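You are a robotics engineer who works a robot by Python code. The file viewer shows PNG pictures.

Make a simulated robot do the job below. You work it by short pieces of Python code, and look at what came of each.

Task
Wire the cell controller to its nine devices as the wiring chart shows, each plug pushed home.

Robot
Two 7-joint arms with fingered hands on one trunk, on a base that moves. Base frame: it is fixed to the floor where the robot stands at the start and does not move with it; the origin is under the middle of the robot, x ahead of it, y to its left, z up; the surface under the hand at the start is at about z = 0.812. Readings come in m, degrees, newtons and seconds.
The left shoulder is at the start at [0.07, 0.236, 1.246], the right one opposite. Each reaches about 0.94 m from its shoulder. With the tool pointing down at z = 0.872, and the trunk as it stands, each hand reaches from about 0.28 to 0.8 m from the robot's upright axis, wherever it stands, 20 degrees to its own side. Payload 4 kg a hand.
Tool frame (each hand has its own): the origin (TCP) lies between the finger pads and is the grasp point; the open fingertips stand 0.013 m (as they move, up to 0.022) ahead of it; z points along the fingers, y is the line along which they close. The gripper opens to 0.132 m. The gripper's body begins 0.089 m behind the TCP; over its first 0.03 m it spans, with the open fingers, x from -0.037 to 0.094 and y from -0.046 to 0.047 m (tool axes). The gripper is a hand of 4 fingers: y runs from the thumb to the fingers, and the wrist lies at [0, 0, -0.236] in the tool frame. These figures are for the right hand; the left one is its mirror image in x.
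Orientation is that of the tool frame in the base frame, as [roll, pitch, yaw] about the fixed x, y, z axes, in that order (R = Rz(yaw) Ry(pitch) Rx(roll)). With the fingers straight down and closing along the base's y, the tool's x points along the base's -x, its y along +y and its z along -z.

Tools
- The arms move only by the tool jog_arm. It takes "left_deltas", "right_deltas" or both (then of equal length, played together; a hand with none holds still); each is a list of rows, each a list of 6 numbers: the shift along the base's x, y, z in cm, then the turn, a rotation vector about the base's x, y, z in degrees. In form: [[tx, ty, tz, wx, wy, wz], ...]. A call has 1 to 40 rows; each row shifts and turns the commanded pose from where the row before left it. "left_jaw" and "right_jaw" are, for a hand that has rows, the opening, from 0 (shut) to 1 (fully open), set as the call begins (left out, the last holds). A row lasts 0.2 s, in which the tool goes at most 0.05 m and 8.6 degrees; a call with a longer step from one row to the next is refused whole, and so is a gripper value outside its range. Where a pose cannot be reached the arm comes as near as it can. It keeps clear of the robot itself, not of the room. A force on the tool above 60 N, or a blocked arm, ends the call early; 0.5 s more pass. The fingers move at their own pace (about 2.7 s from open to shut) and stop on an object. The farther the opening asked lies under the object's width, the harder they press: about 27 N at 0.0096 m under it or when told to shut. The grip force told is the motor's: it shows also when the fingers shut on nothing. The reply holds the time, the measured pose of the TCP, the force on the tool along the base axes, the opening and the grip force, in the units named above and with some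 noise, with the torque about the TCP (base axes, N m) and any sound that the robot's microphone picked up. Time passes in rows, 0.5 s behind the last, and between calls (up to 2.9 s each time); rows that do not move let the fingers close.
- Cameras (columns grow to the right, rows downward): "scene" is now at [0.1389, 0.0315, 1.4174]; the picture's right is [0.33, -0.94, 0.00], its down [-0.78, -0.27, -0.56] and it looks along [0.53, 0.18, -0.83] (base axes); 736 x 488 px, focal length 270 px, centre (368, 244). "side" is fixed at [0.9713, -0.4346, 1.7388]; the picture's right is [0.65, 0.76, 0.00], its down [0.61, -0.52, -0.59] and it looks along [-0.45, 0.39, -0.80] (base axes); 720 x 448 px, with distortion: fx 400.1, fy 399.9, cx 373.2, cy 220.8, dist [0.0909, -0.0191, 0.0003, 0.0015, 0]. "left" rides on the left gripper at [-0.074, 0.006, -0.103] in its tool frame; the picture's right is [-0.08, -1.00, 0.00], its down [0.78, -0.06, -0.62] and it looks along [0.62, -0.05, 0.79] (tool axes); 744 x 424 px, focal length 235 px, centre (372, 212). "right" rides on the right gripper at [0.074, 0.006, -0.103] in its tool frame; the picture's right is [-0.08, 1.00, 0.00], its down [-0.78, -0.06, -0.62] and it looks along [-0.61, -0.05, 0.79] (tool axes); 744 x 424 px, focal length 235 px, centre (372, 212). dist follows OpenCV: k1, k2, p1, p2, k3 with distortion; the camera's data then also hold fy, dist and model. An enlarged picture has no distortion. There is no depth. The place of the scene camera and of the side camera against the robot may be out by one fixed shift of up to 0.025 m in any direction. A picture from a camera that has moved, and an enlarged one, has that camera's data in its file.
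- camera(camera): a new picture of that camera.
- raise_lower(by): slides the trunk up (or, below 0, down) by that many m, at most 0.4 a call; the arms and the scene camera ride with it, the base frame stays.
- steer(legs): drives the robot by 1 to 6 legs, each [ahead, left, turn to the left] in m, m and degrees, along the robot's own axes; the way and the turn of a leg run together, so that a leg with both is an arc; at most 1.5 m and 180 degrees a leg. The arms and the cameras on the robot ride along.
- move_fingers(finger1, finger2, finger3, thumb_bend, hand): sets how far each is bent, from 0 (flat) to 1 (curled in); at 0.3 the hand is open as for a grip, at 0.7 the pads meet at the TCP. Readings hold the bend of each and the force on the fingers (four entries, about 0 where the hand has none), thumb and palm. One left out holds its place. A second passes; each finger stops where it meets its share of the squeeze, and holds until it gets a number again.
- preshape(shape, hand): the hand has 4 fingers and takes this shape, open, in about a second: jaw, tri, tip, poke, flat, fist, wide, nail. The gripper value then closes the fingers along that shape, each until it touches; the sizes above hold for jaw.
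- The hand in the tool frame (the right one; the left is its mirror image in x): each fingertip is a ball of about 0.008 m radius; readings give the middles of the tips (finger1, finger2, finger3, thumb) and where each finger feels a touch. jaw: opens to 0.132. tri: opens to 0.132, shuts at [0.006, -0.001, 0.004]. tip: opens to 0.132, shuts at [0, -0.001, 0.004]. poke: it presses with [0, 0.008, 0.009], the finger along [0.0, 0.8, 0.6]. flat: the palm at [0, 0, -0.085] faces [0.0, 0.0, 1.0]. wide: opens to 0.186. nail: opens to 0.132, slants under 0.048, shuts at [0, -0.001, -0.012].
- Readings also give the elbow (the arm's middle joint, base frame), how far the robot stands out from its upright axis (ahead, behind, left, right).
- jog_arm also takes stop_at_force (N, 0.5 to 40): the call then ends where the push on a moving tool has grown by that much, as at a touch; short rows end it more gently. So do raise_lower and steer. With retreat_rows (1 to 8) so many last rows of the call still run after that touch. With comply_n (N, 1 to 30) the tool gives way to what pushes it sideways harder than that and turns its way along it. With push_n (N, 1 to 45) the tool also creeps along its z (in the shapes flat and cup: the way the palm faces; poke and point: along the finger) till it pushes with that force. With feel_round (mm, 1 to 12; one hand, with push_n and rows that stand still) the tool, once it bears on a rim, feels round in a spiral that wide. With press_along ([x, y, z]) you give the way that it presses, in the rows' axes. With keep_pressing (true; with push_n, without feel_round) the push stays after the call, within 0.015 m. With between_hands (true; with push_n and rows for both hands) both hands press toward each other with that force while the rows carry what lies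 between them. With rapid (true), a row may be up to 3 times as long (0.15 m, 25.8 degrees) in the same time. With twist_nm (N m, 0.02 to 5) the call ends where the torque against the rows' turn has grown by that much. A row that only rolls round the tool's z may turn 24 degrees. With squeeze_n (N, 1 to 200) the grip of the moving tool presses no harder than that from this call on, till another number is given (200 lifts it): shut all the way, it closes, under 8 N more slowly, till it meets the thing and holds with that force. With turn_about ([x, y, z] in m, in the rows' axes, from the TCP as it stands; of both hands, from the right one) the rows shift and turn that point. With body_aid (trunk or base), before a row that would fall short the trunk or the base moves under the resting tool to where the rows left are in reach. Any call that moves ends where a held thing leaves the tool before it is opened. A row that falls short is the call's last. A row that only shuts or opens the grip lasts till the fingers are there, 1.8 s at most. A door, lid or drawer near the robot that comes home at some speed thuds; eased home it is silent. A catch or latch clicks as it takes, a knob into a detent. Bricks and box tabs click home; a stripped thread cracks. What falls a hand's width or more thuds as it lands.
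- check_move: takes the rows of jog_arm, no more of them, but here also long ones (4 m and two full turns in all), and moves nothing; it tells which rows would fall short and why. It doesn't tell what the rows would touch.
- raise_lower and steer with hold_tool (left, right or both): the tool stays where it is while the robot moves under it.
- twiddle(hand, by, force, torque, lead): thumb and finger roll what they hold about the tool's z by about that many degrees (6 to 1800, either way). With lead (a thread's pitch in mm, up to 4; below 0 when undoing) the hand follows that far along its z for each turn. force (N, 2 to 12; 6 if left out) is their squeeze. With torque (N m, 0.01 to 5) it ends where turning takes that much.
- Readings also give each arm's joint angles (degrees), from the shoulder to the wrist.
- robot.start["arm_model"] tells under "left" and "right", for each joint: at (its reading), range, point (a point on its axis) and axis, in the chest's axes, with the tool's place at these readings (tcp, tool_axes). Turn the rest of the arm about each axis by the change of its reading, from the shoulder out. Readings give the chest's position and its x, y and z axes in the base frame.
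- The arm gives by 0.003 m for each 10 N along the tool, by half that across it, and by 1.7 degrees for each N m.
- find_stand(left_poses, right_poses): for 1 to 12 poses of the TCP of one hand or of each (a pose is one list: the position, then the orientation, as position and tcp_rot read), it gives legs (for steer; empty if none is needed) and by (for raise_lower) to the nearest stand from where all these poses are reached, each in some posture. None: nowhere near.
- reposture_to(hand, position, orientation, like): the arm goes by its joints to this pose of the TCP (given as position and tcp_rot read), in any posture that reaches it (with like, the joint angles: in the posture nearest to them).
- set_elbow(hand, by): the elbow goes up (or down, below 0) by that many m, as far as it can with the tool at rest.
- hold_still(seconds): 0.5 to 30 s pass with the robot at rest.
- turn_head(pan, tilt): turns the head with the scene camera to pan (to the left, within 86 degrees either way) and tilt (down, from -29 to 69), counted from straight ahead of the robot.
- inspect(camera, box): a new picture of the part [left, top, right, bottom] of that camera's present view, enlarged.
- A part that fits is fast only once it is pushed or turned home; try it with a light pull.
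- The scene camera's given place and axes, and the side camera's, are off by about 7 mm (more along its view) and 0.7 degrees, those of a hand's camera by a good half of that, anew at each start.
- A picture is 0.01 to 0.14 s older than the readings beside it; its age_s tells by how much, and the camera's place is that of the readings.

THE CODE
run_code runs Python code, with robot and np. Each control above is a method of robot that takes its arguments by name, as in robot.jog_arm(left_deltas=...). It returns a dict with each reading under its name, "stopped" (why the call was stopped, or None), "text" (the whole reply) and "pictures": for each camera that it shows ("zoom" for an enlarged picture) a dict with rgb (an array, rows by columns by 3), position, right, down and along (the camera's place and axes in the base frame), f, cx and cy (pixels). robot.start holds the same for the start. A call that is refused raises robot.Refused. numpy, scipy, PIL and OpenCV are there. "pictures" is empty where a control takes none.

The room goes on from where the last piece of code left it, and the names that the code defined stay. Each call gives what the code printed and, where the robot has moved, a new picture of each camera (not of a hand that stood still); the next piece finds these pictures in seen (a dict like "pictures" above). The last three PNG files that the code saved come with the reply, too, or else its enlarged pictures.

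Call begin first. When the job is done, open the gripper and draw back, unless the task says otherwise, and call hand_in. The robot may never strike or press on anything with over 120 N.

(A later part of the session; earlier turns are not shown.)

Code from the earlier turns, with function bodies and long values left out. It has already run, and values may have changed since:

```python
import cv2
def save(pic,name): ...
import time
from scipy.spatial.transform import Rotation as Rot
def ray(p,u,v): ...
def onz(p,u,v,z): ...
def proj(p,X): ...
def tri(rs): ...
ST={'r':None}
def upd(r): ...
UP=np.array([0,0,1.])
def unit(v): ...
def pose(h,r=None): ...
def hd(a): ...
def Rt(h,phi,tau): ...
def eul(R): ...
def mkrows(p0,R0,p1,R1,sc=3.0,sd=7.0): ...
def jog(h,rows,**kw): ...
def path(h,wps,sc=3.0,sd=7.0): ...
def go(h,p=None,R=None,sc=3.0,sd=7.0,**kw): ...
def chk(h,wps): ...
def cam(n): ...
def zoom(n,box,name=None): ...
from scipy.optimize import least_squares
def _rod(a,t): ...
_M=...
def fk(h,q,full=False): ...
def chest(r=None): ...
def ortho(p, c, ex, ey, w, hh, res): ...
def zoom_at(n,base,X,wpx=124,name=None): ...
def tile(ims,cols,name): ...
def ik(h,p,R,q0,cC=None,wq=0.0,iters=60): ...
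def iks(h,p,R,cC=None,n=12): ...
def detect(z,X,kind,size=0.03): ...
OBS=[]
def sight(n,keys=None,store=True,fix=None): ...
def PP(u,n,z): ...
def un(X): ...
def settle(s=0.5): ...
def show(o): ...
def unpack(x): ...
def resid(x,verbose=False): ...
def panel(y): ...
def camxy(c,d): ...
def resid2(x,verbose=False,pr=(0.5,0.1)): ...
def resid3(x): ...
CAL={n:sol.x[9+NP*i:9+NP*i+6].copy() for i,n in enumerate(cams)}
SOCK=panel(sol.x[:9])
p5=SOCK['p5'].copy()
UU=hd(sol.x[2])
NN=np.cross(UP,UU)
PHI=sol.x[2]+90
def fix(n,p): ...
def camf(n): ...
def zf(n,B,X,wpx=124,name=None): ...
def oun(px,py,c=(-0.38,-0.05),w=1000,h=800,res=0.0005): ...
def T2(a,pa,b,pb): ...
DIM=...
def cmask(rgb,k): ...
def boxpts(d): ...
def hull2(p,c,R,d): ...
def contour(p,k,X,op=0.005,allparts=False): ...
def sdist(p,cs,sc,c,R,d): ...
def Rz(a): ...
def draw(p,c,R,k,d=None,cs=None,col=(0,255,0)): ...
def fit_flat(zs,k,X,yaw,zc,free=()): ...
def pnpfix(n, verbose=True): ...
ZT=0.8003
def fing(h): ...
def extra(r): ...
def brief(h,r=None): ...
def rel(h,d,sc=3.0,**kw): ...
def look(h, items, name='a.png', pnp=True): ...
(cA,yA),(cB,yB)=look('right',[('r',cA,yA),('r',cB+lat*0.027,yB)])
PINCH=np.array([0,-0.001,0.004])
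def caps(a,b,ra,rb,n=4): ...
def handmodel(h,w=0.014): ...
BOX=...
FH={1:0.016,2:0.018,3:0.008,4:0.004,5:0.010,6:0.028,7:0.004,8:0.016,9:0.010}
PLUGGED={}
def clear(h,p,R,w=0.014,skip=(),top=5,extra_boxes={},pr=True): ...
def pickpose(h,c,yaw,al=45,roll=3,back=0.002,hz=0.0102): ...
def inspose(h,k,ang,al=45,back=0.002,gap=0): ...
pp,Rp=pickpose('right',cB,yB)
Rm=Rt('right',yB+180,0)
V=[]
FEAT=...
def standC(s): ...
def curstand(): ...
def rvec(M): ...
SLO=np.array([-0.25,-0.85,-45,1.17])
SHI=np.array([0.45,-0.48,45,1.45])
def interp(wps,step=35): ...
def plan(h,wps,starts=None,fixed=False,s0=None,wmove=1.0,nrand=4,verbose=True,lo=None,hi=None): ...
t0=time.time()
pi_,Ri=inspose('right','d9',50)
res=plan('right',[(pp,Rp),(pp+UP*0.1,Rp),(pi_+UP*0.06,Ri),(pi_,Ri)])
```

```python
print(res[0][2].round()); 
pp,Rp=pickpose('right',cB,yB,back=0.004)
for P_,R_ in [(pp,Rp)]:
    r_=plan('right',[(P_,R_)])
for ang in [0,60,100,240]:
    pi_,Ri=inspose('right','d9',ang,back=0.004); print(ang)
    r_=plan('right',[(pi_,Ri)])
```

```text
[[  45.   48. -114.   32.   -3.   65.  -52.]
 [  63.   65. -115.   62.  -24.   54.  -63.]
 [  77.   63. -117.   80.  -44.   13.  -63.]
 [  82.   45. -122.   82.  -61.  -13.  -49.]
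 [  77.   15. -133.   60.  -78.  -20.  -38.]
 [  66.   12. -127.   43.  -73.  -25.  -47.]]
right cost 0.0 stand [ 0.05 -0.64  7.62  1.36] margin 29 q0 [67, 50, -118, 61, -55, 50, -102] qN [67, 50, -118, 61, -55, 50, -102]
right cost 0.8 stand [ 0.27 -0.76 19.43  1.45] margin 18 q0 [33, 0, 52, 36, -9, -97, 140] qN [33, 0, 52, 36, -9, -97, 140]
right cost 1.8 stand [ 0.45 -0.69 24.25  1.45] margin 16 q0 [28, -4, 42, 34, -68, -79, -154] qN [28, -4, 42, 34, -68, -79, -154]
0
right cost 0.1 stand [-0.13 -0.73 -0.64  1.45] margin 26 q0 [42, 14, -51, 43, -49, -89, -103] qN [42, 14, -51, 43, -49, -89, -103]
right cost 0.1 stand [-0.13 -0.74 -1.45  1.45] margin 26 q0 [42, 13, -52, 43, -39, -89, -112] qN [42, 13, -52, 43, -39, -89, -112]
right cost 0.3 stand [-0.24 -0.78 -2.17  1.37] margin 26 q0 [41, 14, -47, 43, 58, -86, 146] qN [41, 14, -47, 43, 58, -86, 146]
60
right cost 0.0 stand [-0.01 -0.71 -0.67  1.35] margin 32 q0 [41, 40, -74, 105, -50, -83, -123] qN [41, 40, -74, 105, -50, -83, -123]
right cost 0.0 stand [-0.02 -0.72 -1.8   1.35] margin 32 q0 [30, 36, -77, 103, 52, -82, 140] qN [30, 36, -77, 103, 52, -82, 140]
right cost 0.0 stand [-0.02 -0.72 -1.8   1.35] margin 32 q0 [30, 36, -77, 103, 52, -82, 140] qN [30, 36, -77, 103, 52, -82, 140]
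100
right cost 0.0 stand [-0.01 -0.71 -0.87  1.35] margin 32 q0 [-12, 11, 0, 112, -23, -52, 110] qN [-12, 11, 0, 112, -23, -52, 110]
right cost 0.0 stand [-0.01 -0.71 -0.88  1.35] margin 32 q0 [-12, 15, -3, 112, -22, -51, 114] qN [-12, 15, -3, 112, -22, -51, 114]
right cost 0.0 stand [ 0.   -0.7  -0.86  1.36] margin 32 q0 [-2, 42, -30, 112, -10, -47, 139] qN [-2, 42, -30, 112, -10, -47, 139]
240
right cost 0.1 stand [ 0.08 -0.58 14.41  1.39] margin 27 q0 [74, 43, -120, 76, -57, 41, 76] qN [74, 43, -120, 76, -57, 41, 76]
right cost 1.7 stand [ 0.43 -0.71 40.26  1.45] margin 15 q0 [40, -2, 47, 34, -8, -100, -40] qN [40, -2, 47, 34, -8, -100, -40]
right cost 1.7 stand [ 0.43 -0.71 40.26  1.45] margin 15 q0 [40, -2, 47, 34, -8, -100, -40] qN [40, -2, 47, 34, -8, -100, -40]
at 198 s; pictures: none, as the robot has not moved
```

```python
def turnpath(h,p0,R0,p1,R1,sign,n=4):
    # roll about tool z in the given sense (+1/-1) while the tool axis swings over; returns waypoints
    z0,z1=R0[:,2],R1[:,2]; ax=np.cross(z0,z1); an=np.arctan2(np.linalg.norm(ax),z0@z1); ax=unit(ax) if an>1e-6 else UP
    Rs=Rot.from_rotvec(ax*an).as_matrix()@R0; D=Rs.T@R1; ro=np.arctan2(D[1,0],D[0,0])
    if sign and np.sign(ro)!=sign: ro+=sign*2*np.pi
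    return [(p0+(p1-p0)*s,Rot.from_rotvec(ax*an*s).as_matrix()@R0@Rz(np.degrees(ro*s))) for s in np.linspace(0,1,n+1)[1:]]
pi_,Ri=inspose('right','d9',250,back=0.004); clear('right',pi_,Ri,0.02)
wps=[(pp,Rp),(pp+UP*0.12,Rp)]+turnpath('right',pp+UP*0.12,Rp,pi_+UP*0.07,Ri,+1)+[(pi_,Ri)]
res=plan('right',wps,starts=[[67,50,-118,61,-55,50,-102]]); print(res[0][2].round())
for p_,R_ in wps: print(un(p_),un(p5+(R_@Rp.T@-hd(yB)))*[1,1,0],(R_@Rp.T@-hd(yB))[2].round(2))
def drive(s,hold=None):
    s0=curstand(); c,C=chest(); d=C.T@(PP(s[0],s[1],0)-c*[1,1,0]); legs=[]
    if np.hypot(d[0],d[1])>0.012: legs.append([float(d[0]),float(d[1]),0.])
    if abs(s[2]-s0[2])>1.5: legs.append([0.,0.,float(s[2]-s0[2])])
    kw={'hold_tool':hold} if hold else {}
    if legs: r=upd(robot.steer(legs=legs,**kw)); extra(r)
    if abs(s[3]-s0[3])>0.01: r=upd(robot.raise_lower(by=float(s[3]-s0[3]),**kw)); extra(r)
    print('stand',curstand())
```

```text
clear: dev9/ttip 7.9, dev9/ftip 8.3, dev8/ftip 14.5, feat9/ttip 15.5, dev9/fing 18.2
right cost 0.8 stand [ 0.2  -0.55 12.69  1.38] margin 26 q0 [60, 58, -115, 95, -33, 25, -77] qN [76, 26, -120, 76, -56, 40, 84]
[[  60.   58. -115.   95.  -33.   25.  -77.]
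 [  73.   70. -112.  114.  -44.   24.  -69.]
 [  75.   66. -113.  113.  -46.   24.  -48.]
 [  77.   61. -113.  110.  -48.   26.  -27.]
 [  79.   56. -114.  108.  -50.   27.   -6.]
 [  80.   51. -115.  104.  -52.   29.   14.]
 [  81.   46. -116.  101.  -53.   31.   34.]
 [  82.   41. -117.   97.  -54.   35.   53.]
 [  84.   36. -118.   93.  -56.   37.   72.]
 [  84.   30. -119.   88.  -58.   41.   90.]
 [  76.   26. -120.   76.  -56.   40.   84.]]
[ 0.3354 -0.2091  0.8134] [0.8389 0.5443 0.    ] -0.0
[ 0.3354 -0.2091  0.9334] [0.8389 0.5443 0.    ] -0.0
[ 0.3078 -0.1956  0.9346] [0.9622 0.2054 0.    ] 0.18
[ 0.2803 -0.1822  0.9358] [ 0.8473 -0.0501  0.    ] 0.53
[ 0.2528 -0.1688  0.9371] [ 0.4904 -0.1229  0.    ] 0.86
[ 0.2252 -0.1553  0.9383] [ 0. -0.  0.] 1.0
[ 0.2252 -0.1553  0.8683] [ 0. -0.  0.] 1.0
at 198 s; pictures: none, as the robot has not moved
```

```python
drive(res[0][1])
r=go('right',PP(0.32,-0.2,1.0),Rt('right',-25,0),jaw=0.19); brief('right')
r=go('right',pp+UP*0.10,Rp); brief('right')
chk('right',wps)
r=go('right',pp+UP*0.03,Rp,sc=1.5); settle(); r=go('right',pp+UP*0.03,Rp); settle(); brief('right'); fing('right'); print(un(pp))
ap,_=pnpfix('right'); B=ap(camf('right')); z=ap(zf('right',B,cB,200)); save({'rgb':draw(z,cB,Rz(yB),'r')},'a.png')
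Bs=camf('side'); 
```

```text
stand [ 0.2005 -0.5471 12.7297  1.3806]
right t 205.0 unz [ 0.3202 -0.2023  1.0005] rot [-179.8, 0.1, -25.1] F [-0.7, -0.4, 0.4] w 0.0244 g 0.0 q [105, 41, -126, 142, -64, -13, -26]
right t 206.9 unz [ 0.3374 -0.208   0.9143] rot [175.5, 44.8, -39.0] F [0.3, 0.0, 0.6] w 0.0247 g 0.1 q [81, 67, -125, 113, -38, 25, -68]
every row is in reach
right fingertips at the last pose, as now bent (base frame): [[0.467, 0.046, 0.893], [0.474, -0.037, 0.865], [0.497, 0.042, 0.858], [0.476, -0.079, 0.865]]
right t 210.0 unz [ 0.3352 -0.2105  0.8417] rot [175.6, 45.2, -38.3] F [-0.8, 0.2, -0.4] w 0.0247 g 0.0 q [70, 61, -123, 102, -31, 25, -73]
tip w 0.0247 g 0.0 [[0.0221, 0.1034, -0.0122], [0.0001, 0.0195, 0.0047], [-0.0233, 0.1027, -0.012], [-0.0003, -0.0222, 0.004]] [0.01, 0.63, 0.01, 0.63] [0.0, 0.0, 0.0, 0.1, 0.0, 0.0]
[ 0.3354 -0.2091  0.8134]
at 210 s; pictures: scene, right, left, side, a.png
```

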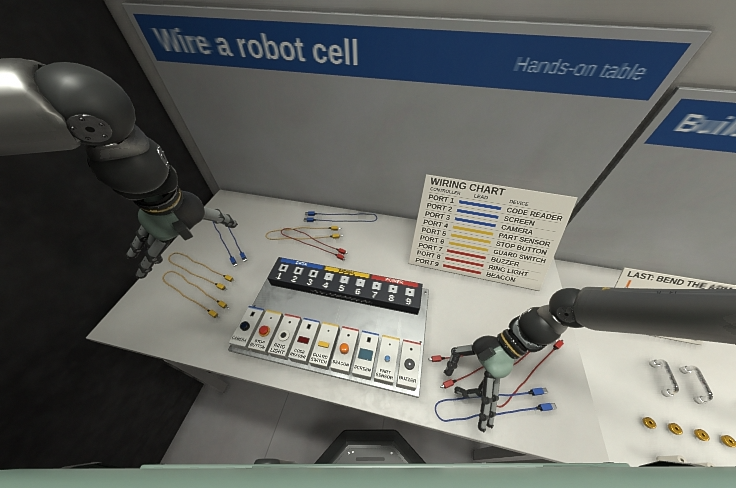

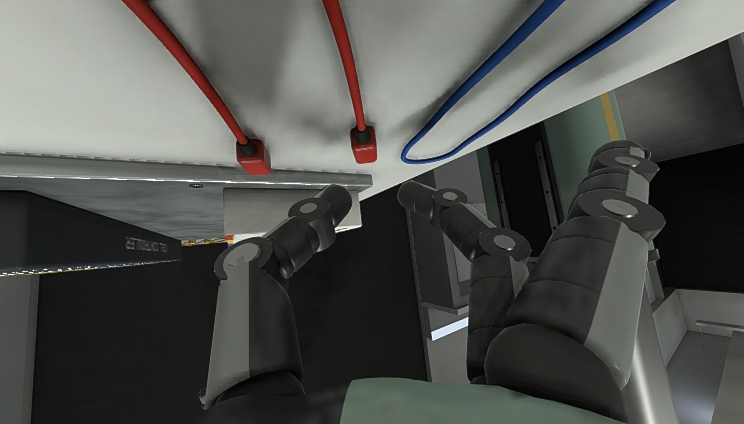

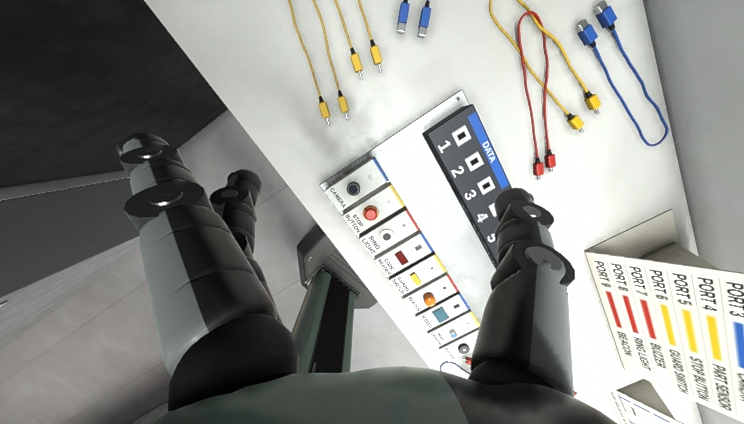

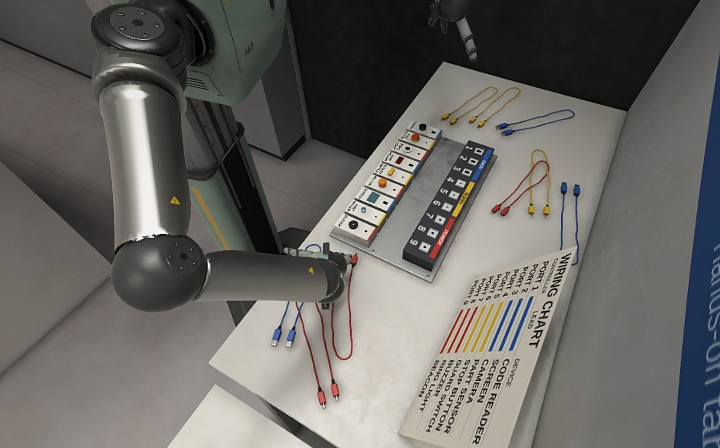

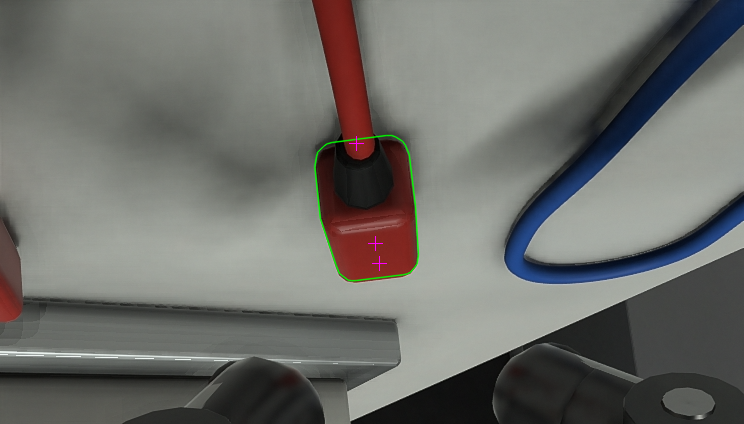

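```python
def fine(h,p,R,n=2,tol=0.0004):
    for i in range(n):
        P=[];Rs_=[]
        for j in range(2): settle(); a_,b_=pose(h); P.append(a_); Rs_.append(b_)
        p0=np.mean(P,0); R0=Rot.from_matrix(Rs_).mean().as_matrix()
        if np.linalg.norm(p0-p)<tol and np.linalg.norm(rvec(R@R0.T))<0.005: break
        jog(h,mkrows(p0,R0,p,R,0.5,2))
r=go('right',pp+UP*0.012,Rp,sc=0.6); fine('right',pp+UP*0.012,Rp); brief('right')
r=jog('right',[[0,0,-0.1,0,0,0]]*15,stop_at_force=2.5); settle(); brief('right'); fing('right'); print(un(pp)); print({k:v for k,v in ST['r'].items() if 'touch' in k})
B=camf('right'); z=zf('right',B,cB,160); save({'rgb':draw(z,cB,Rz(yB),'r')},'a.png')
```

```text
right t 214.0 unz [ 0.3344 -0.2092  0.8235] rot [175.9, 45.1, -38.7] F [0.8, 0.2, 0.6] w 0.0247 g 0.1 q [67, 58, -123, 98, -29, 26, -73]
   >> stopped in row 12 (right hand): the force on the tool changed by as much as was asked; the commanded pose now lies on the row's line, as far along as the tool got
right t 217.3 unz [ 0.3347 -0.2084  0.8149] rot [175.9, 45.1, -38.7] F [-0.1, 0.0, -0.5] w 0.0246 g 0.0 q [66, 57, -123, 97, -28, 26, -74]
tip w 0.0246 g 0.0 [[0.0221, 0.1034, -0.0122], [0.0001, 0.0195, 0.0047], [-0.0233, 0.1027, -0.012], [-0.0003, -0.0222, 0.004]] [0.01, 0.63, 0.01, 0.63] [0.1, 0.1, 0.0, 0.0, 0.1, 0.0]
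[ 0.3354 -0.2091  0.8134]
{}
at 217 s; pictures: scene, right, side, a.png
```

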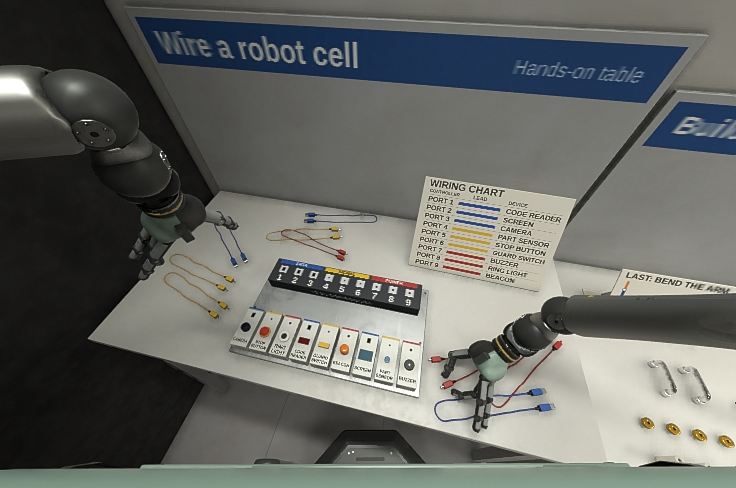

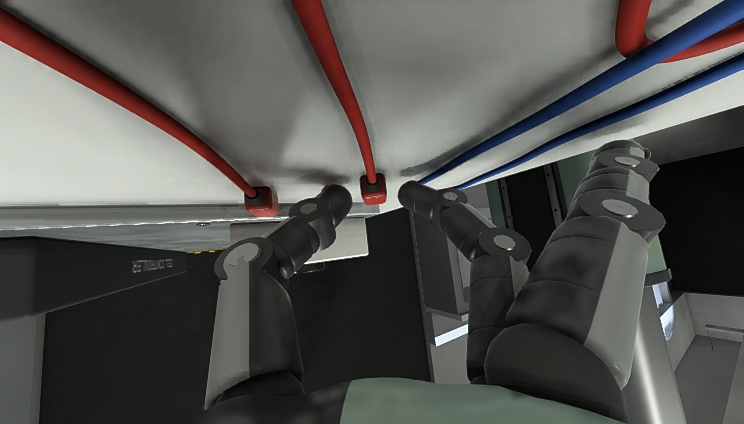

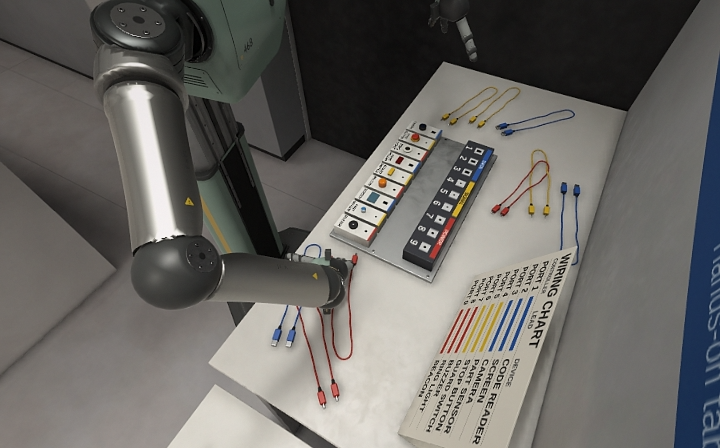

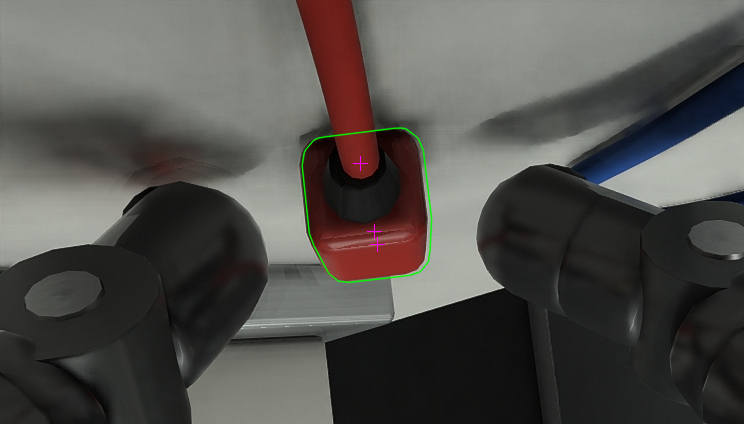

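```python
r=jog('right',[[0,0,-0.06,0,0,0]]*2+[[0]*6]*3); brief('right'); fing('right'); print(r['right_mean force'])
r=jog('right',[[0]*6]*10,jaw=0.032); brief('right'); fing('right'); print(r['right_mean force']); print(r['text'])
pg,Rg=pose('right')
B=camf('right'); z1=zf('right',B,cB,124); im1=draw(z1,cB,Rz(yB),'r')
ct=Rg.T@(cB-pg); At=Rg.T@Rz(yB); print(ct,At)
r=rel('right',UP*0.03,sc=0.5); settle(); brief('right'); fing('right')
p,R=pose('right'); B=camf('right'); z2=zf('right',B,p+R@ct,124); tile([im1,draw(z2,p+R@ct,R@At,'r')],2,'a.png')
```

```text
>> right_touch: [-, -, -, [0.0054, -0.0254, 0.0147]]
right t 218.6 unz [ 0.335  -0.209   0.8146] rot [176.1, 45.1, -38.7] F [1.0, 1.2, 1.8] w 0.0248 g 0.1 q [66, 57, -123, 97, -28, 26, -74]
tip w 0.0248 g 0.1 [[0.0221, 0.1034, -0.0122], [0.0001, 0.0195, 0.0047], [-0.0233, 0.1027, -0.012], [-0.0003, -0.0222, 0.004]] [0.01, 0.63, 0.01, 0.63] [0.0, 0.1, 0.0, 0.0, 2.1, 0.1]
[0.85, 0.37, 2.13]
   >> right_touch: [[0.0269, 0.089, 0.0025], [0.0004, 0.0057, 0.0039], -, [-0.0005, -0.0087, 0.0024]]
right t 221.4 unz [ 0.3372 -0.2116  0.8161] rot [174.7, 44.9, -39.6] F [-1.3, -0.8, 3.6] w 0.0113 g 19.9 q [66, 57, -123, 96, -29, 26, -73]
tip w 0.0113 g 19.9 [[0.0231, 0.0888, -0.0017], [0.0, 0.011, 0.0044], [-0.023, 0.0775, 0.003], [0.0, -0.0141, 0.0029]] [0.15, 0.69, 0.26, 0.66] [3.3, 16.7, 0.0, 0.0, 16.8, 0.0]
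[-0.13, -0.43, 2.32]
t: 221.4
left_position: [0.3148, 0.3941, 1.1392]
left_tcp_rot: [179.9, 20.1, -106.1]
left_ft_force: [0.0, -0.4, -0.2]
left_mean force: [-0.05, 0.05, -0.04]
left_ft_torque: [-0.01, 0.02, 0.02]
left_gripper_width: 0.1319
left_grip_force: 0.0
left_shape: tip
left_bend: [0.01, 0.3, 0.01, 0.3]
left_finger forces: [0.1, 0.1, 0.0, 0.0, 0.0, 0.0]
left_fingertips: [[-0.023, 0.1012, -0.0105], [-0.0003, 0.0739, 0.0051], [0.0222, 0.1024, -0.0123], [-0.0002, -0.0757, 0.0034]]
left_joint angles: [127.0, 56.7, -125.4, 123.2, -80.7, -5.4, -78.4]
left_elbow: [0.0224, 0.3798, 1.4954]
right_position: [0.4677, -0.1829, 0.8161]
right_tcp_rot: [174.7, 44.9, -39.6]
right_ft_force: [-1.3, -0.8, 3.6]
right_mean force: [-0.13, -0.43, 2.32]
right_ft_torque: [-0.29, 0.17, 0.0]
right_gripper_width: 0.0113
right_grip_force: 19.9
right_shape: tip
right_bend: [0.15, 0.69, 0.26, 0.66]
right_finger forces: [3.3, 16.7, 0.0, 0.0, 16.8, 0.0]
right_fingertips: [[0.0231, 0.0888, -0.0017], [0.0, 0.011, 0.0044], [-0.023, 0.0775, 0.003], [0.0, -0.0141, 0.0029]]
right_touch: [[0.0269, 0.089, 0.0025], [0.0004, 0.0057, 0.0039], -, [-0.0005, -0.0087, 0.0024]]
right_joint angles: [65.8, 56.9, -123.1, 96.2, -28.6, 26.3, -73.2]
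right_elbow: [0.5987, -0.4664, 1.2812]
right joints allow a turn about the tool's z of: [260.0, -100.0]
trunk travel left (down, up): [-0.861, 0.079]
robot x, y, heading: [0.1039, -0.1819, 34.1]
stands out: [0.565, 0.288, 0.591, 0.593]
chest position: [0.1051, -0.1815, 1.3805]
chest axes: [[0.8281, 0.5606, -0.0026], [-0.5606, 0.8281, 0.0001], [0.0022, 0.0014, 1.0]]
head pan, tilt: [0.0, 50.0]
[ 0.001  -0.0045  0.011 ] [[-0.7067  0.0487 -0.7059]
 [ 0.0034  0.9979  0.0654]
 [ 0.7075  0.0438 -0.7053]]
   >> right_touch: [-, [0.0002, 0.0057, 0.0055], -, [0.0003, -0.0073, 0.0038]]
right t 223.7 unz [ 0.3344 -0.2096  0.8437] rot [175.6, 45.0, -39.0] F [1.1, -0.5, -1.0] w 0.0106 g 8.4 q [69, 60, -122, 102, -31, 25, -73]
tip w 0.0106 g 8.4 [[0.0223, 0.0771, 0.0037], [0.0006, 0.0117, 0.0047], [-0.0231, 0.0775, 0.0034], [0.0, -0.0146, 0.0026]] [0.27, 0.68, 0.27, 0.66] [0.0, 8.2, 0.0, 0.1, 8.1, 0.0]
at 224 s; pictures: scene, right, side, a.png
```

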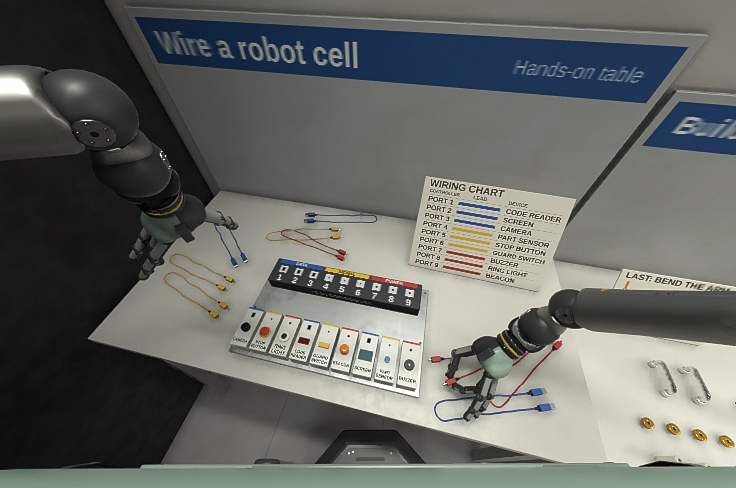

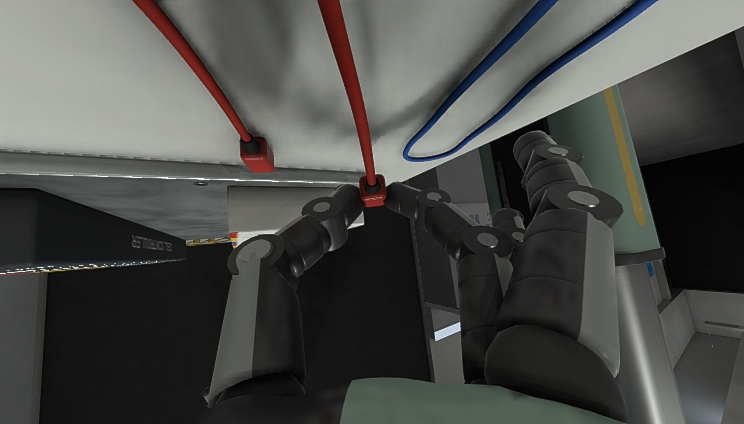

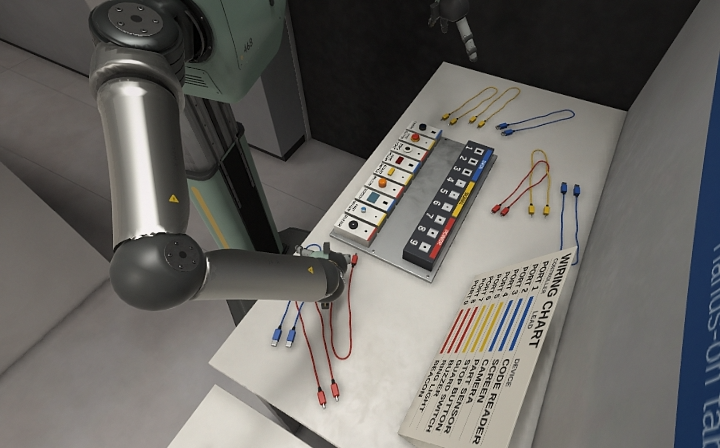

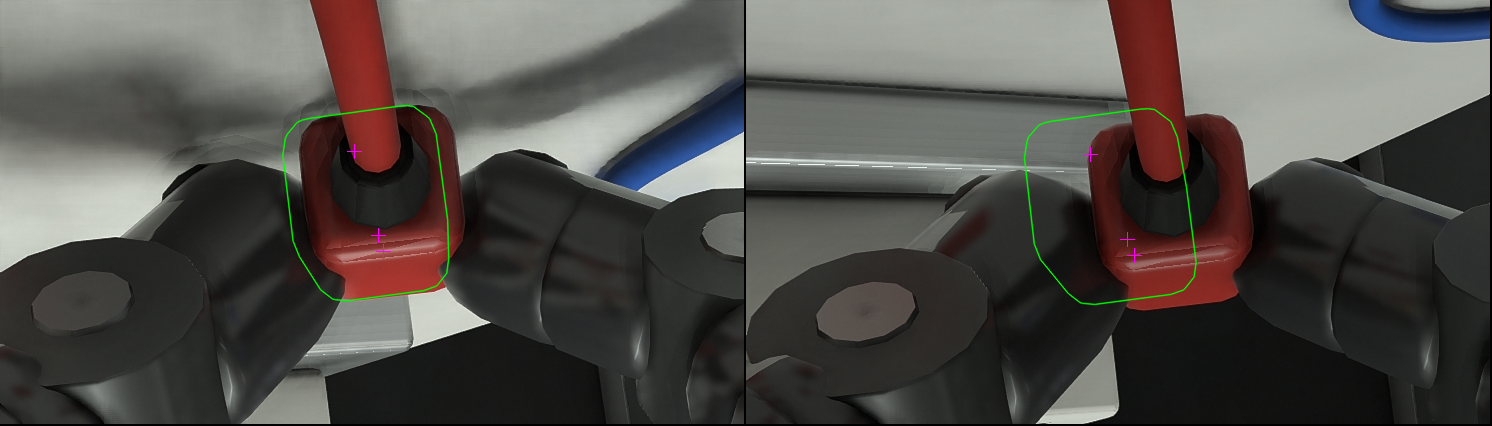

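```python
r=jog('right',[[0]*6]*8,jaw=0.0); fing('right')
settle(1); fing('right')
r=upd(robot.move_fingers(finger1=0,finger3=0,hand='right')); extra(r); fing('right')
settle(1); fing('right')
p,R=pose('right'); B=camf('right'); z2=zf('right',B,p+R@ct,124); 
Bs=camf('scene'); z3=zf('scene',Bs,p+R@ct,124); tile([z2['rgb'],z3['rgb']],2,'a.png')
```

```text
>> right_touch: [-, [-0.001, 0.0053, 0.0037], -, [0.0005, -0.0077, 0.0033]]
tip w 0.0112 g 12.6 [[0.0226, 0.0768, 0.0028], [-0.0008, 0.0112, 0.0052], [-0.0233, 0.0779, 0.0022], [0.0, -0.0146, 0.0026]] [0.26, 0.68, 0.26, 0.66] [0.1, 10.9, 0.0, 0.0, 11.0, 0.0]
tip w 0.0112 g 12.2 [[0.0226, 0.0768, 0.0028], [-0.0008, 0.0112, 0.0052], [-0.0233, 0.0779, 0.0022], [0.0, -0.0146, 0.0026]] [0.26, 0.68, 0.26, 0.66] [0.1, 11.0, 0.0, 0.1, 11.0, 0.0]
   >> right_touch: [-, [0.0, 0.0064, 0.0045], -, [0.0001, -0.0078, 0.003]]
fingers w 0.1052 g 10.4 [[0.0228, 0.1034, -0.0119], [-0.0008, 0.0112, 0.0052], [-0.0231, 0.0989, -0.0097], [0.0, -0.0146, 0.0026]] [0.01, 0.68, 0.04, 0.66] [0.0, 10.8, 0.0, 0.0, 10.8, 0.1]
fingers w 0.106 g 11.2 [[0.0228, 0.1024, -0.0124], [-0.0008, 0.0112, 0.0052], [-0.0231, 0.0989, -0.0097], [0.0, -0.0146, 0.0026]] [0.0, 0.68, 0.03, 0.66] [0.0, 10.8, 0.0, 0.1, 10.8, 0.0]
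at 228 s; pictures: scene, right, side, a.png
```

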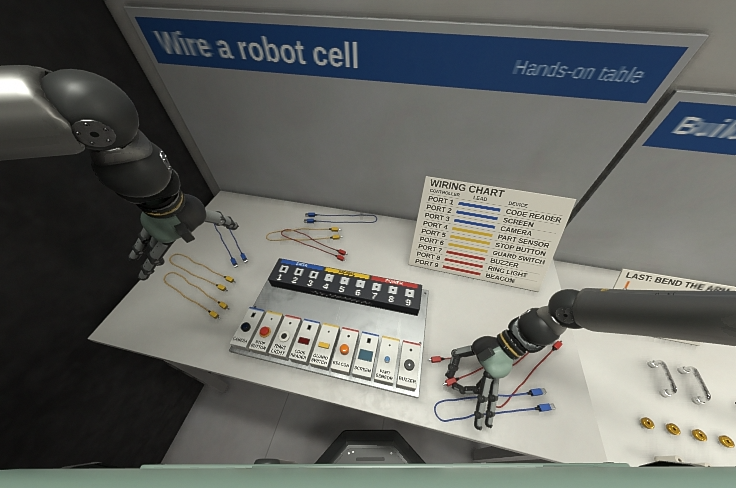

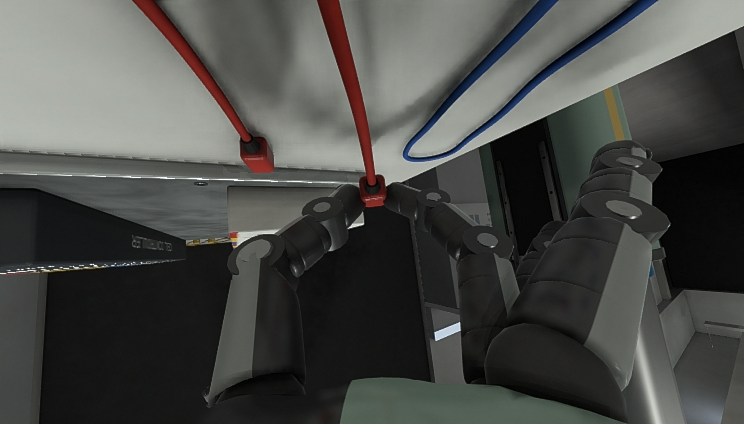

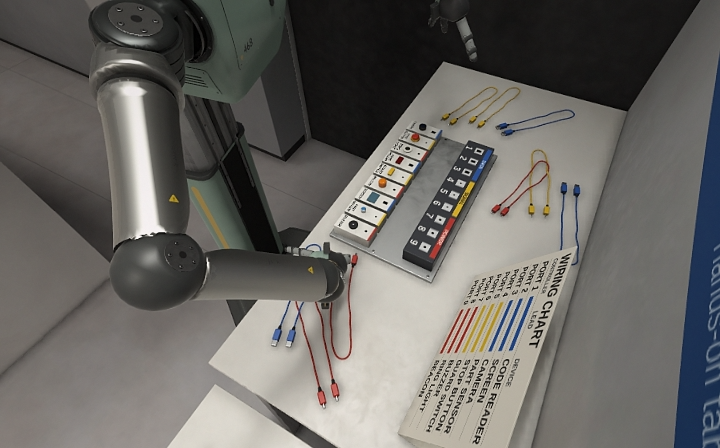

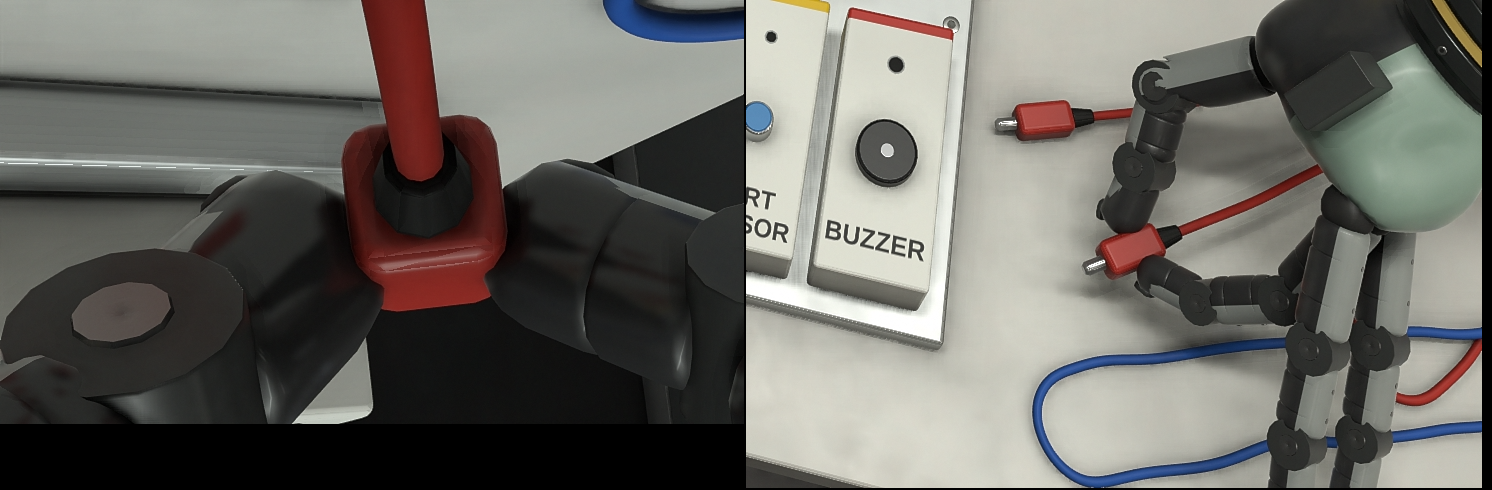

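```python
def holdpose(k,ang,ct,At,kind,gap,h=None):
    # tool pose that stands the plug upright with its front face 'gap' over socket k; ang = panel heading of the camera side
    a=At[:,0]; cs=np.array([1.,0,0]) if h=='right' else np.array([-1.,0,0]); zt=np.array([0,0,1.])
    m=unit(zt-a*(zt@a))                      # horizontal way in which the fingers point
    T=np.stack([a,m,np.cross(a,m)],1); c=hd(PHI-90+ang); W=np.stack([-UP,c,np.cross(-UP,c)],1); R=W@T.T
    return SOCK[k]+UP*(gap+DIM[kind]['L']/2)-R@ct,R
ct=Rp.T@(cB-pp); At=Rp.T@Rz(yB); ct[1]=-0.0015
p0,R0=pose('right'); p1,R1=holdpose('d9',250,ct,At,'r',0.06,'right')
r=jog('right',path('right',[(p0+UP*0.09,R0)]+turnpath('right',p0+UP*0.09,R0,p1,R1,+1),sc=2,sd=6)); settle(1); brief('right'); fing('right')
p,R=pose('right'); ap,_=pnpfix('right'); B=ap(camf('right')); z2=ap(zf('right',B,p+R@ct,124))
aps,_=pnpfix('scene'); Bs=aps(camf('scene')); z3=aps(zf('scene',Bs,p+R@ct,90))
tile([draw(z2,p+R@ct,R@At,'r'),draw(z3,p+R@ct,R@At,'r')],2,'a.png')
```

```text
>> right_touch: [-, [-0.0007, 0.0061, 0.004], -, [0.0003, -0.0078, 0.0036]]
right t 236.8 unz [ 0.2235 -0.1537  0.929 ] rot [-179.9, -45.1, -178.3] F [-0.5, -0.5, 0.6] w 0.106 g 10.9 q [75, 32, -105, 84, -71, 35, 82]
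fingers w 0.106 g 10.9 [[0.0228, 0.1024, -0.0124], [-0.0008, 0.0112, 0.0052], [-0.0231, 0.0989, -0.0097], [0.0, -0.0146, 0.0026]] [0.0, 0.68, 0.03, 0.66] [0.1, 10.6, 0.0, 0.0, 10.8, 0.1]
pnp right 7 shift(u,n,z) mm [0.86 1.18 0.85] rot [-0.03 -0.07 -0.01]
pnp scene 18 shift(u,n,z) mm [-1.68 -0.46 -0.41] rot [ 0.03 -0.03 -0.  ]
at 237 s; pictures: scene, right, side, a.png
```

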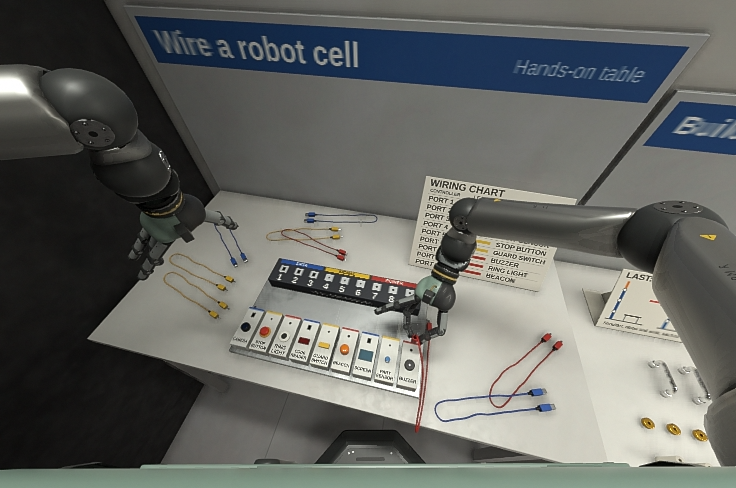

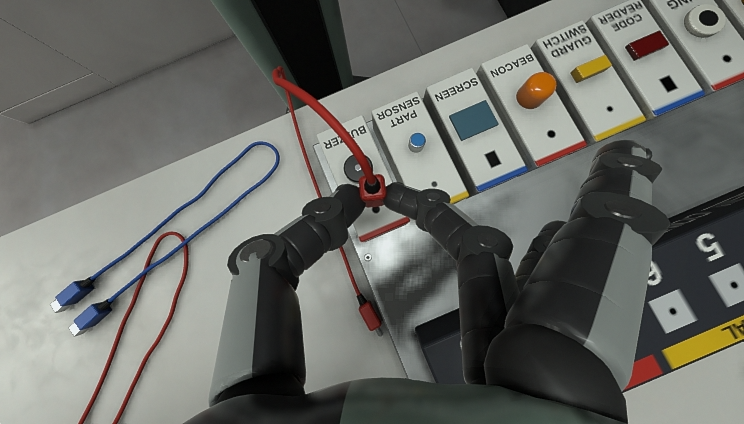

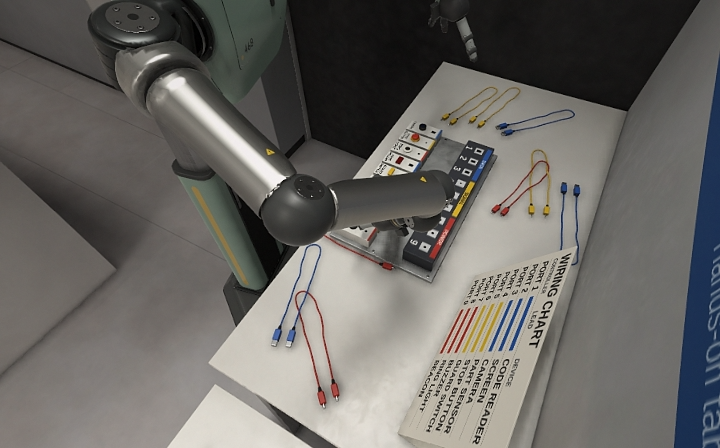

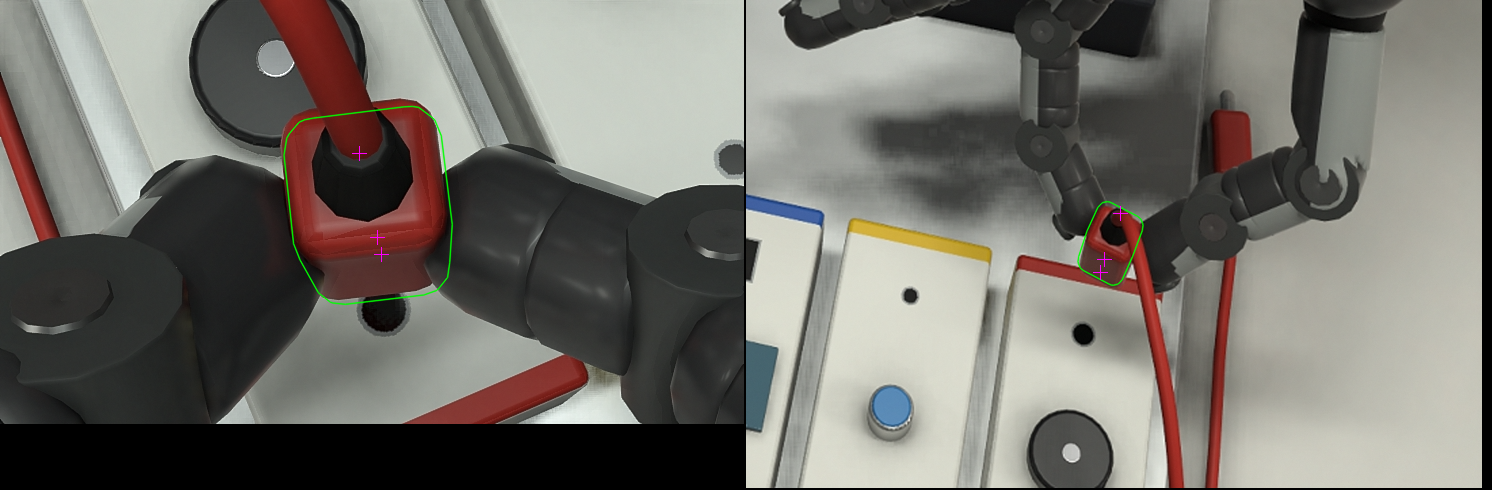

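```python
from scipy.ndimage import map_coordinates
def edges(p,k,c,R,D,occ=None):
    d=DIM[k]; h,_=hull2(p,c,R,d); sc=p['f']/((c-p['position'])@p['along'])
    m=cv2.GaussianBlur(cmask(p['rgb'],k).astype(np.float32),(0,0),0.7); V=p['rgb'].max(2).astype(np.float32)
    hh=np.r_[h,h[:1]]; s=np.r_[0,np.cumsum(np.linalg.norm(np.diff(hh,axis=0),axis=1))]; ss=np.linspace(0,s[-1],120,endpoint=False)
    P=np.stack([np.interp(ss,s,hh[:,0]),np.interp(ss,s,hh[:,1])],1); T=np.roll(P,-1,0)-np.roll(P,1,0); N=np.stack([T[:,1],-T[:,0]],1); N/=np.linalg.norm(N,axis=1)[:,None]
    if ((P-P.mean(0))*N).sum()<0: N=-N
    ts=np.linspace(-D,D,41)*sc; out=[]; dark=[]
    for x,n in zip(P,N):
        q=x+ts[:,None]*n-0.5; pr=map_coordinates(m,[q[:,1],q[:,0]],order=1,cval=0.5)
        idx=np.where((pr[:-1]>=0.5)&(pr[1:]<0.5))[0]
        if len(idx)==0: continue
        i=idx[-1]
        if pr[i+1:].max()>0.5: continue
        t=ts[i]+(ts[1]-ts[0])*(pr[i]-0.5)/(pr[i]-pr[i+1]); e=x+t*n
        o=e+n*max(3,0.0006*sc)-0.5; out.append(e); dark.append(map_coordinates(V,[[o[1]],[o[0]]],order=1,cval=0)[0]<75)
    return np.array(out).reshape(-1,2),np.array(dark,bool),sc
def fit6(views,k,c0,R0,sp=(2.0,1.0,1.0),sr=(4,4,3)):
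    # views: pictures in one common frame; priors in plug axes (mm, deg)
    x=np.zeros(6); mk=lambda x:(c0+R0@x[:3]/1000,R0@Rot.from_rotvec(np.radians(x[3:])).as_matrix())
    for D in(0.003,0.0018,0.001,0.0008):
        c,R=mk(x); E=[(p,)+edges(p,k,c,R,D) for p in views]
        def f(x):
            c,R=mk(x); o=[]
            for p,e,dk,sc in E:
                if len(e)==0: continue
                r=sdist(p,e,sc,c,R,DIM[k])-0.5/sc*1000; sg=max(0.12,1.0/sc*1000)
                r=r/sg; r=np.sign(r)*np.sqrt(np.log1p(r*r)); r=np.where(dk&(r<0),r*0.3,r); o.append(r*0.6)
            return np.r_[np.concatenate(o),x[:3]/sp,x[3:]/sr]
        x=least_squares(f,x).x
    c,R=mk(x); ims=[]
    for p,e,dk,sc in E:
        im=draw(p,c,R,k)
        for q,b in zip(e,dk): cv2.circle(im,(int(q[0]),int(q[1])),1,(0,255,255) if not b else (255,128,0),-1)
        ims.append(im)
    return c,R,x,ims
def toolcam(h):
    sg=1 if h=='right' else -1
    return None
# tool pose implied by a (corrected) hand-camera picture
MOUNT={}
for n in ['left','right']:
    Ts=[];Rs_=[]
    for o in OBS:
        if o['cam']==n:
            tp,tR=o['tool']; Ts.append(tR.T@(o['pos']-tp)); Rs_.append(tR.T@o['R'])
    Rm=Rot.from_matrix(Rs_).mean().as_matrix(); tm=np.mean(Ts,0); print(n,tm,np.std(Ts,0)*1000)
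    MOUNT[n]=(tm+Rm@CAL[n][:3],Rm@Rot.from_rotvec(CAL[n][3:6]).as_matrix())
def toolfrom(h,p):
    Rc=np.stack([p['right'],p['down'],p['along']],1); R=Rc@MOUNT[h][1].T; return p['position']-R@MOUNT[h][0],R
pt,Rtt=toolfrom('right',z2); print(un(pt),un(p))
for vs in([z2],[z2,z3]):
    c,Rw,x,ims=fit6(vs,'r',pt+Rtt@ct,Rtt@At); print(x,un(c),'axis',Rw[:,0]@UU,Rw[:,0]@NN)
tile(ims,2,'a.png')
```

```text
left [-0.074   0.0062 -0.1038] [0.8575 0.6729 1.0887]
right [ 0.0747  0.0061 -0.1031] [0.7752 0.832  0.6055]
[ 0.2248 -0.1531  0.9281] [ 0.2235 -0.1537  0.929 ]
[ 0.7286  1.0442 -1.9623  0.4387 -1.2359  2.2765] [ 0.2227 -0.1608  0.9205] axis -0.03134800407274511 0.031028105576292066
[-0.5807  0.0736 -1.6421 -0.9284 -0.696  -4.1711] [ 0.2237 -0.1608  0.9218] axis 0.07361278649241218 -0.009811108263505244
at 237 s; pictures: a.png
```

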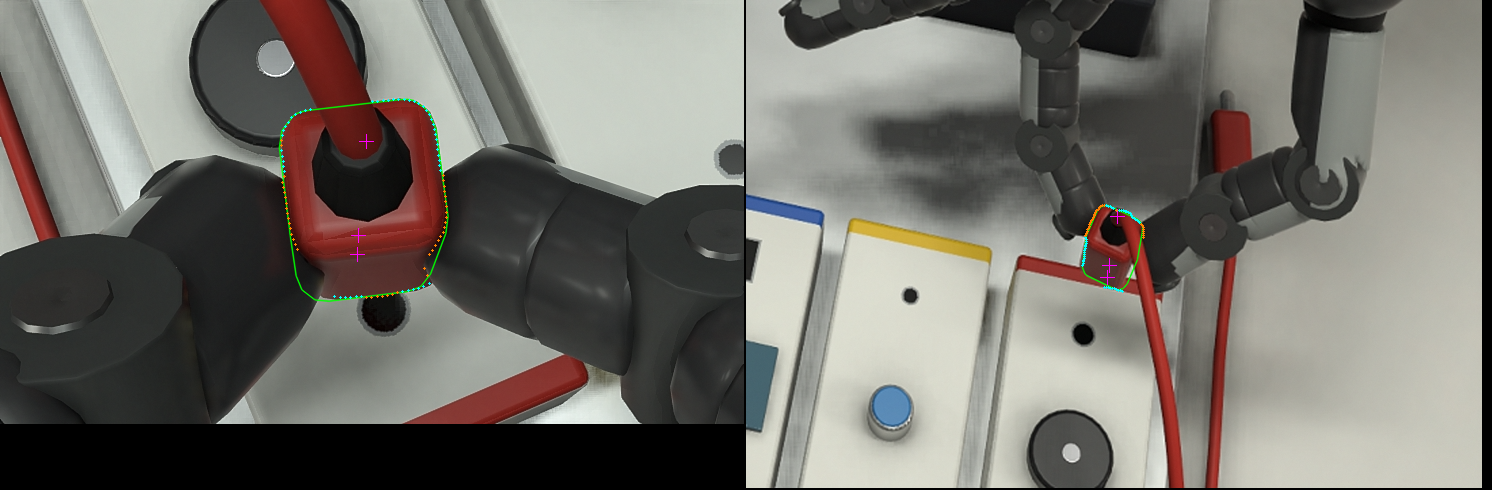

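```python
RC=0.0018; SB=0.023
def bootarc(p,k,c,R):
    X=c-R[:,0]*SB; sc=p['f']/((X-p['position'])@p['along']); x0=proj(p,X)
    m=cv2.GaussianBlur(cmask(p['rgb'],k).astype(np.float32),(0,0),0.7)
    th=np.radians(np.arange(0,360,6)); N=np.stack([np.cos(th),np.sin(th)],1); ts=np.linspace(0,0.003,40)*sc; out=[];free=[]
    for n in N:
        q=x0+ts[:,None]*n-0.5; pr=map_coordinates(m,[q[:,1],q[:,0]],order=1); idx=np.where((pr[:-1]>=0.5)&(pr[1:]<0.5))[0]
        if len(idx)==0 or pr[0]<0.5: out.append(None); free.append(n); continue
        i=idx[0]; out.append(x0+n*(ts[i]+(ts[1]-ts[0])*(pr[i]-0.5)/(pr[i]-pr[i+1])))
    dcab=unit(np.sum(free,0)) if free and np.linalg.norm(np.sum(free,0))>1e-3 else None
    return np.array([o for o,n in zip(out,N) if o is not None and (dcab is None or n@dcab<0.05)]).reshape(-1,2)
def arcres(p,e,c,R):
    X=c-R[:,0]*SB; d=p['along']+((e[:,0]-p['cx'])/p['f'])[:,None]*p['right']+((e[:,1]-p['cy'])/p['f'])[:,None]*p['down']
    t=((X-p['position'])@R[:,0])/(d@R[:,0]); return (np.linalg.norm(p['position']+d*t[:,None]-X,axis=1)-RC)*1000
def fit6(views,k,c0,R0,sp=(1.5,1.0,1.5),sr=(4,4,3),arc=True):
    x=np.zeros(6); mk=lambda x:(c0+R0@x[:3]/1000,R0@Rot.from_rotvec(np.radians(x[3:])).as_matrix())
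    rob=lambda r:np.sign(r)*np.sqrt(np.log1p(r*r))
    for it,D in enumerate((0.003,0.0018,0.001,0.0008,0.0008)):
        c,R=mk(x); E=[(p,)+edges(p,k,c,R,D) for p in views]; A=bootarc(views[0],k,c,R) if arc and it>0 else np.zeros((0,2))
        def f(x):
            c,R=mk(x); o=[]
            for p,e,dk,sc in E:
                if len(e)==0: continue
                r=sdist(p,e,sc,c,R,DIM[k])-0.5/sc*1000; sg=max(0.12,1.0/sc*1000)*(3 if it==0 else 1)
                r=rob(r/sg); r=np.where(dk&(r<0),r*0.3,r); o.append(r*0.6)
            if len(A): o.append(rob(arcres(views[0],A,c,R)/0.15)*0.9)
            return np.r_[np.concatenate(o),x[:3]/sp,x[3:]/sr]
        x=least_squares(f,x).x
    c,R=mk(x); ims=[]
    for j,(p,e,dk,sc) in enumerate(E):
        im=draw(p,c,R,k)
        for q,b in zip(e,dk): cv2.circle(im,(int(q[0]),int(q[1])),1,(0,255,255) if not b else (255,128,0),-1)
        if j==0:
            for q in A: cv2.circle(im,(int(q[0]),int(q[1])),1,(255,255,255),-1)
        ims.append(im)
    return c,R,x,ims
c,Rw,x,ims=fit6([z2],'r',pt+Rtt@ct,Rtt@At); print(x,un(c),'axis',Rw[:,0]@UU,Rw[:,0]@NN)
tile([ims[0],draw(z3,c,Rw,'r')],2,'a.png')
```

```text
[ 0.8878  0.4372 -2.0043 -0.3938 -1.554  -1.7434] [ 0.2232 -0.161   0.9204] axis 0.03724882136301584 0.016216273851813408
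at 237 s; pictures: a.png
```

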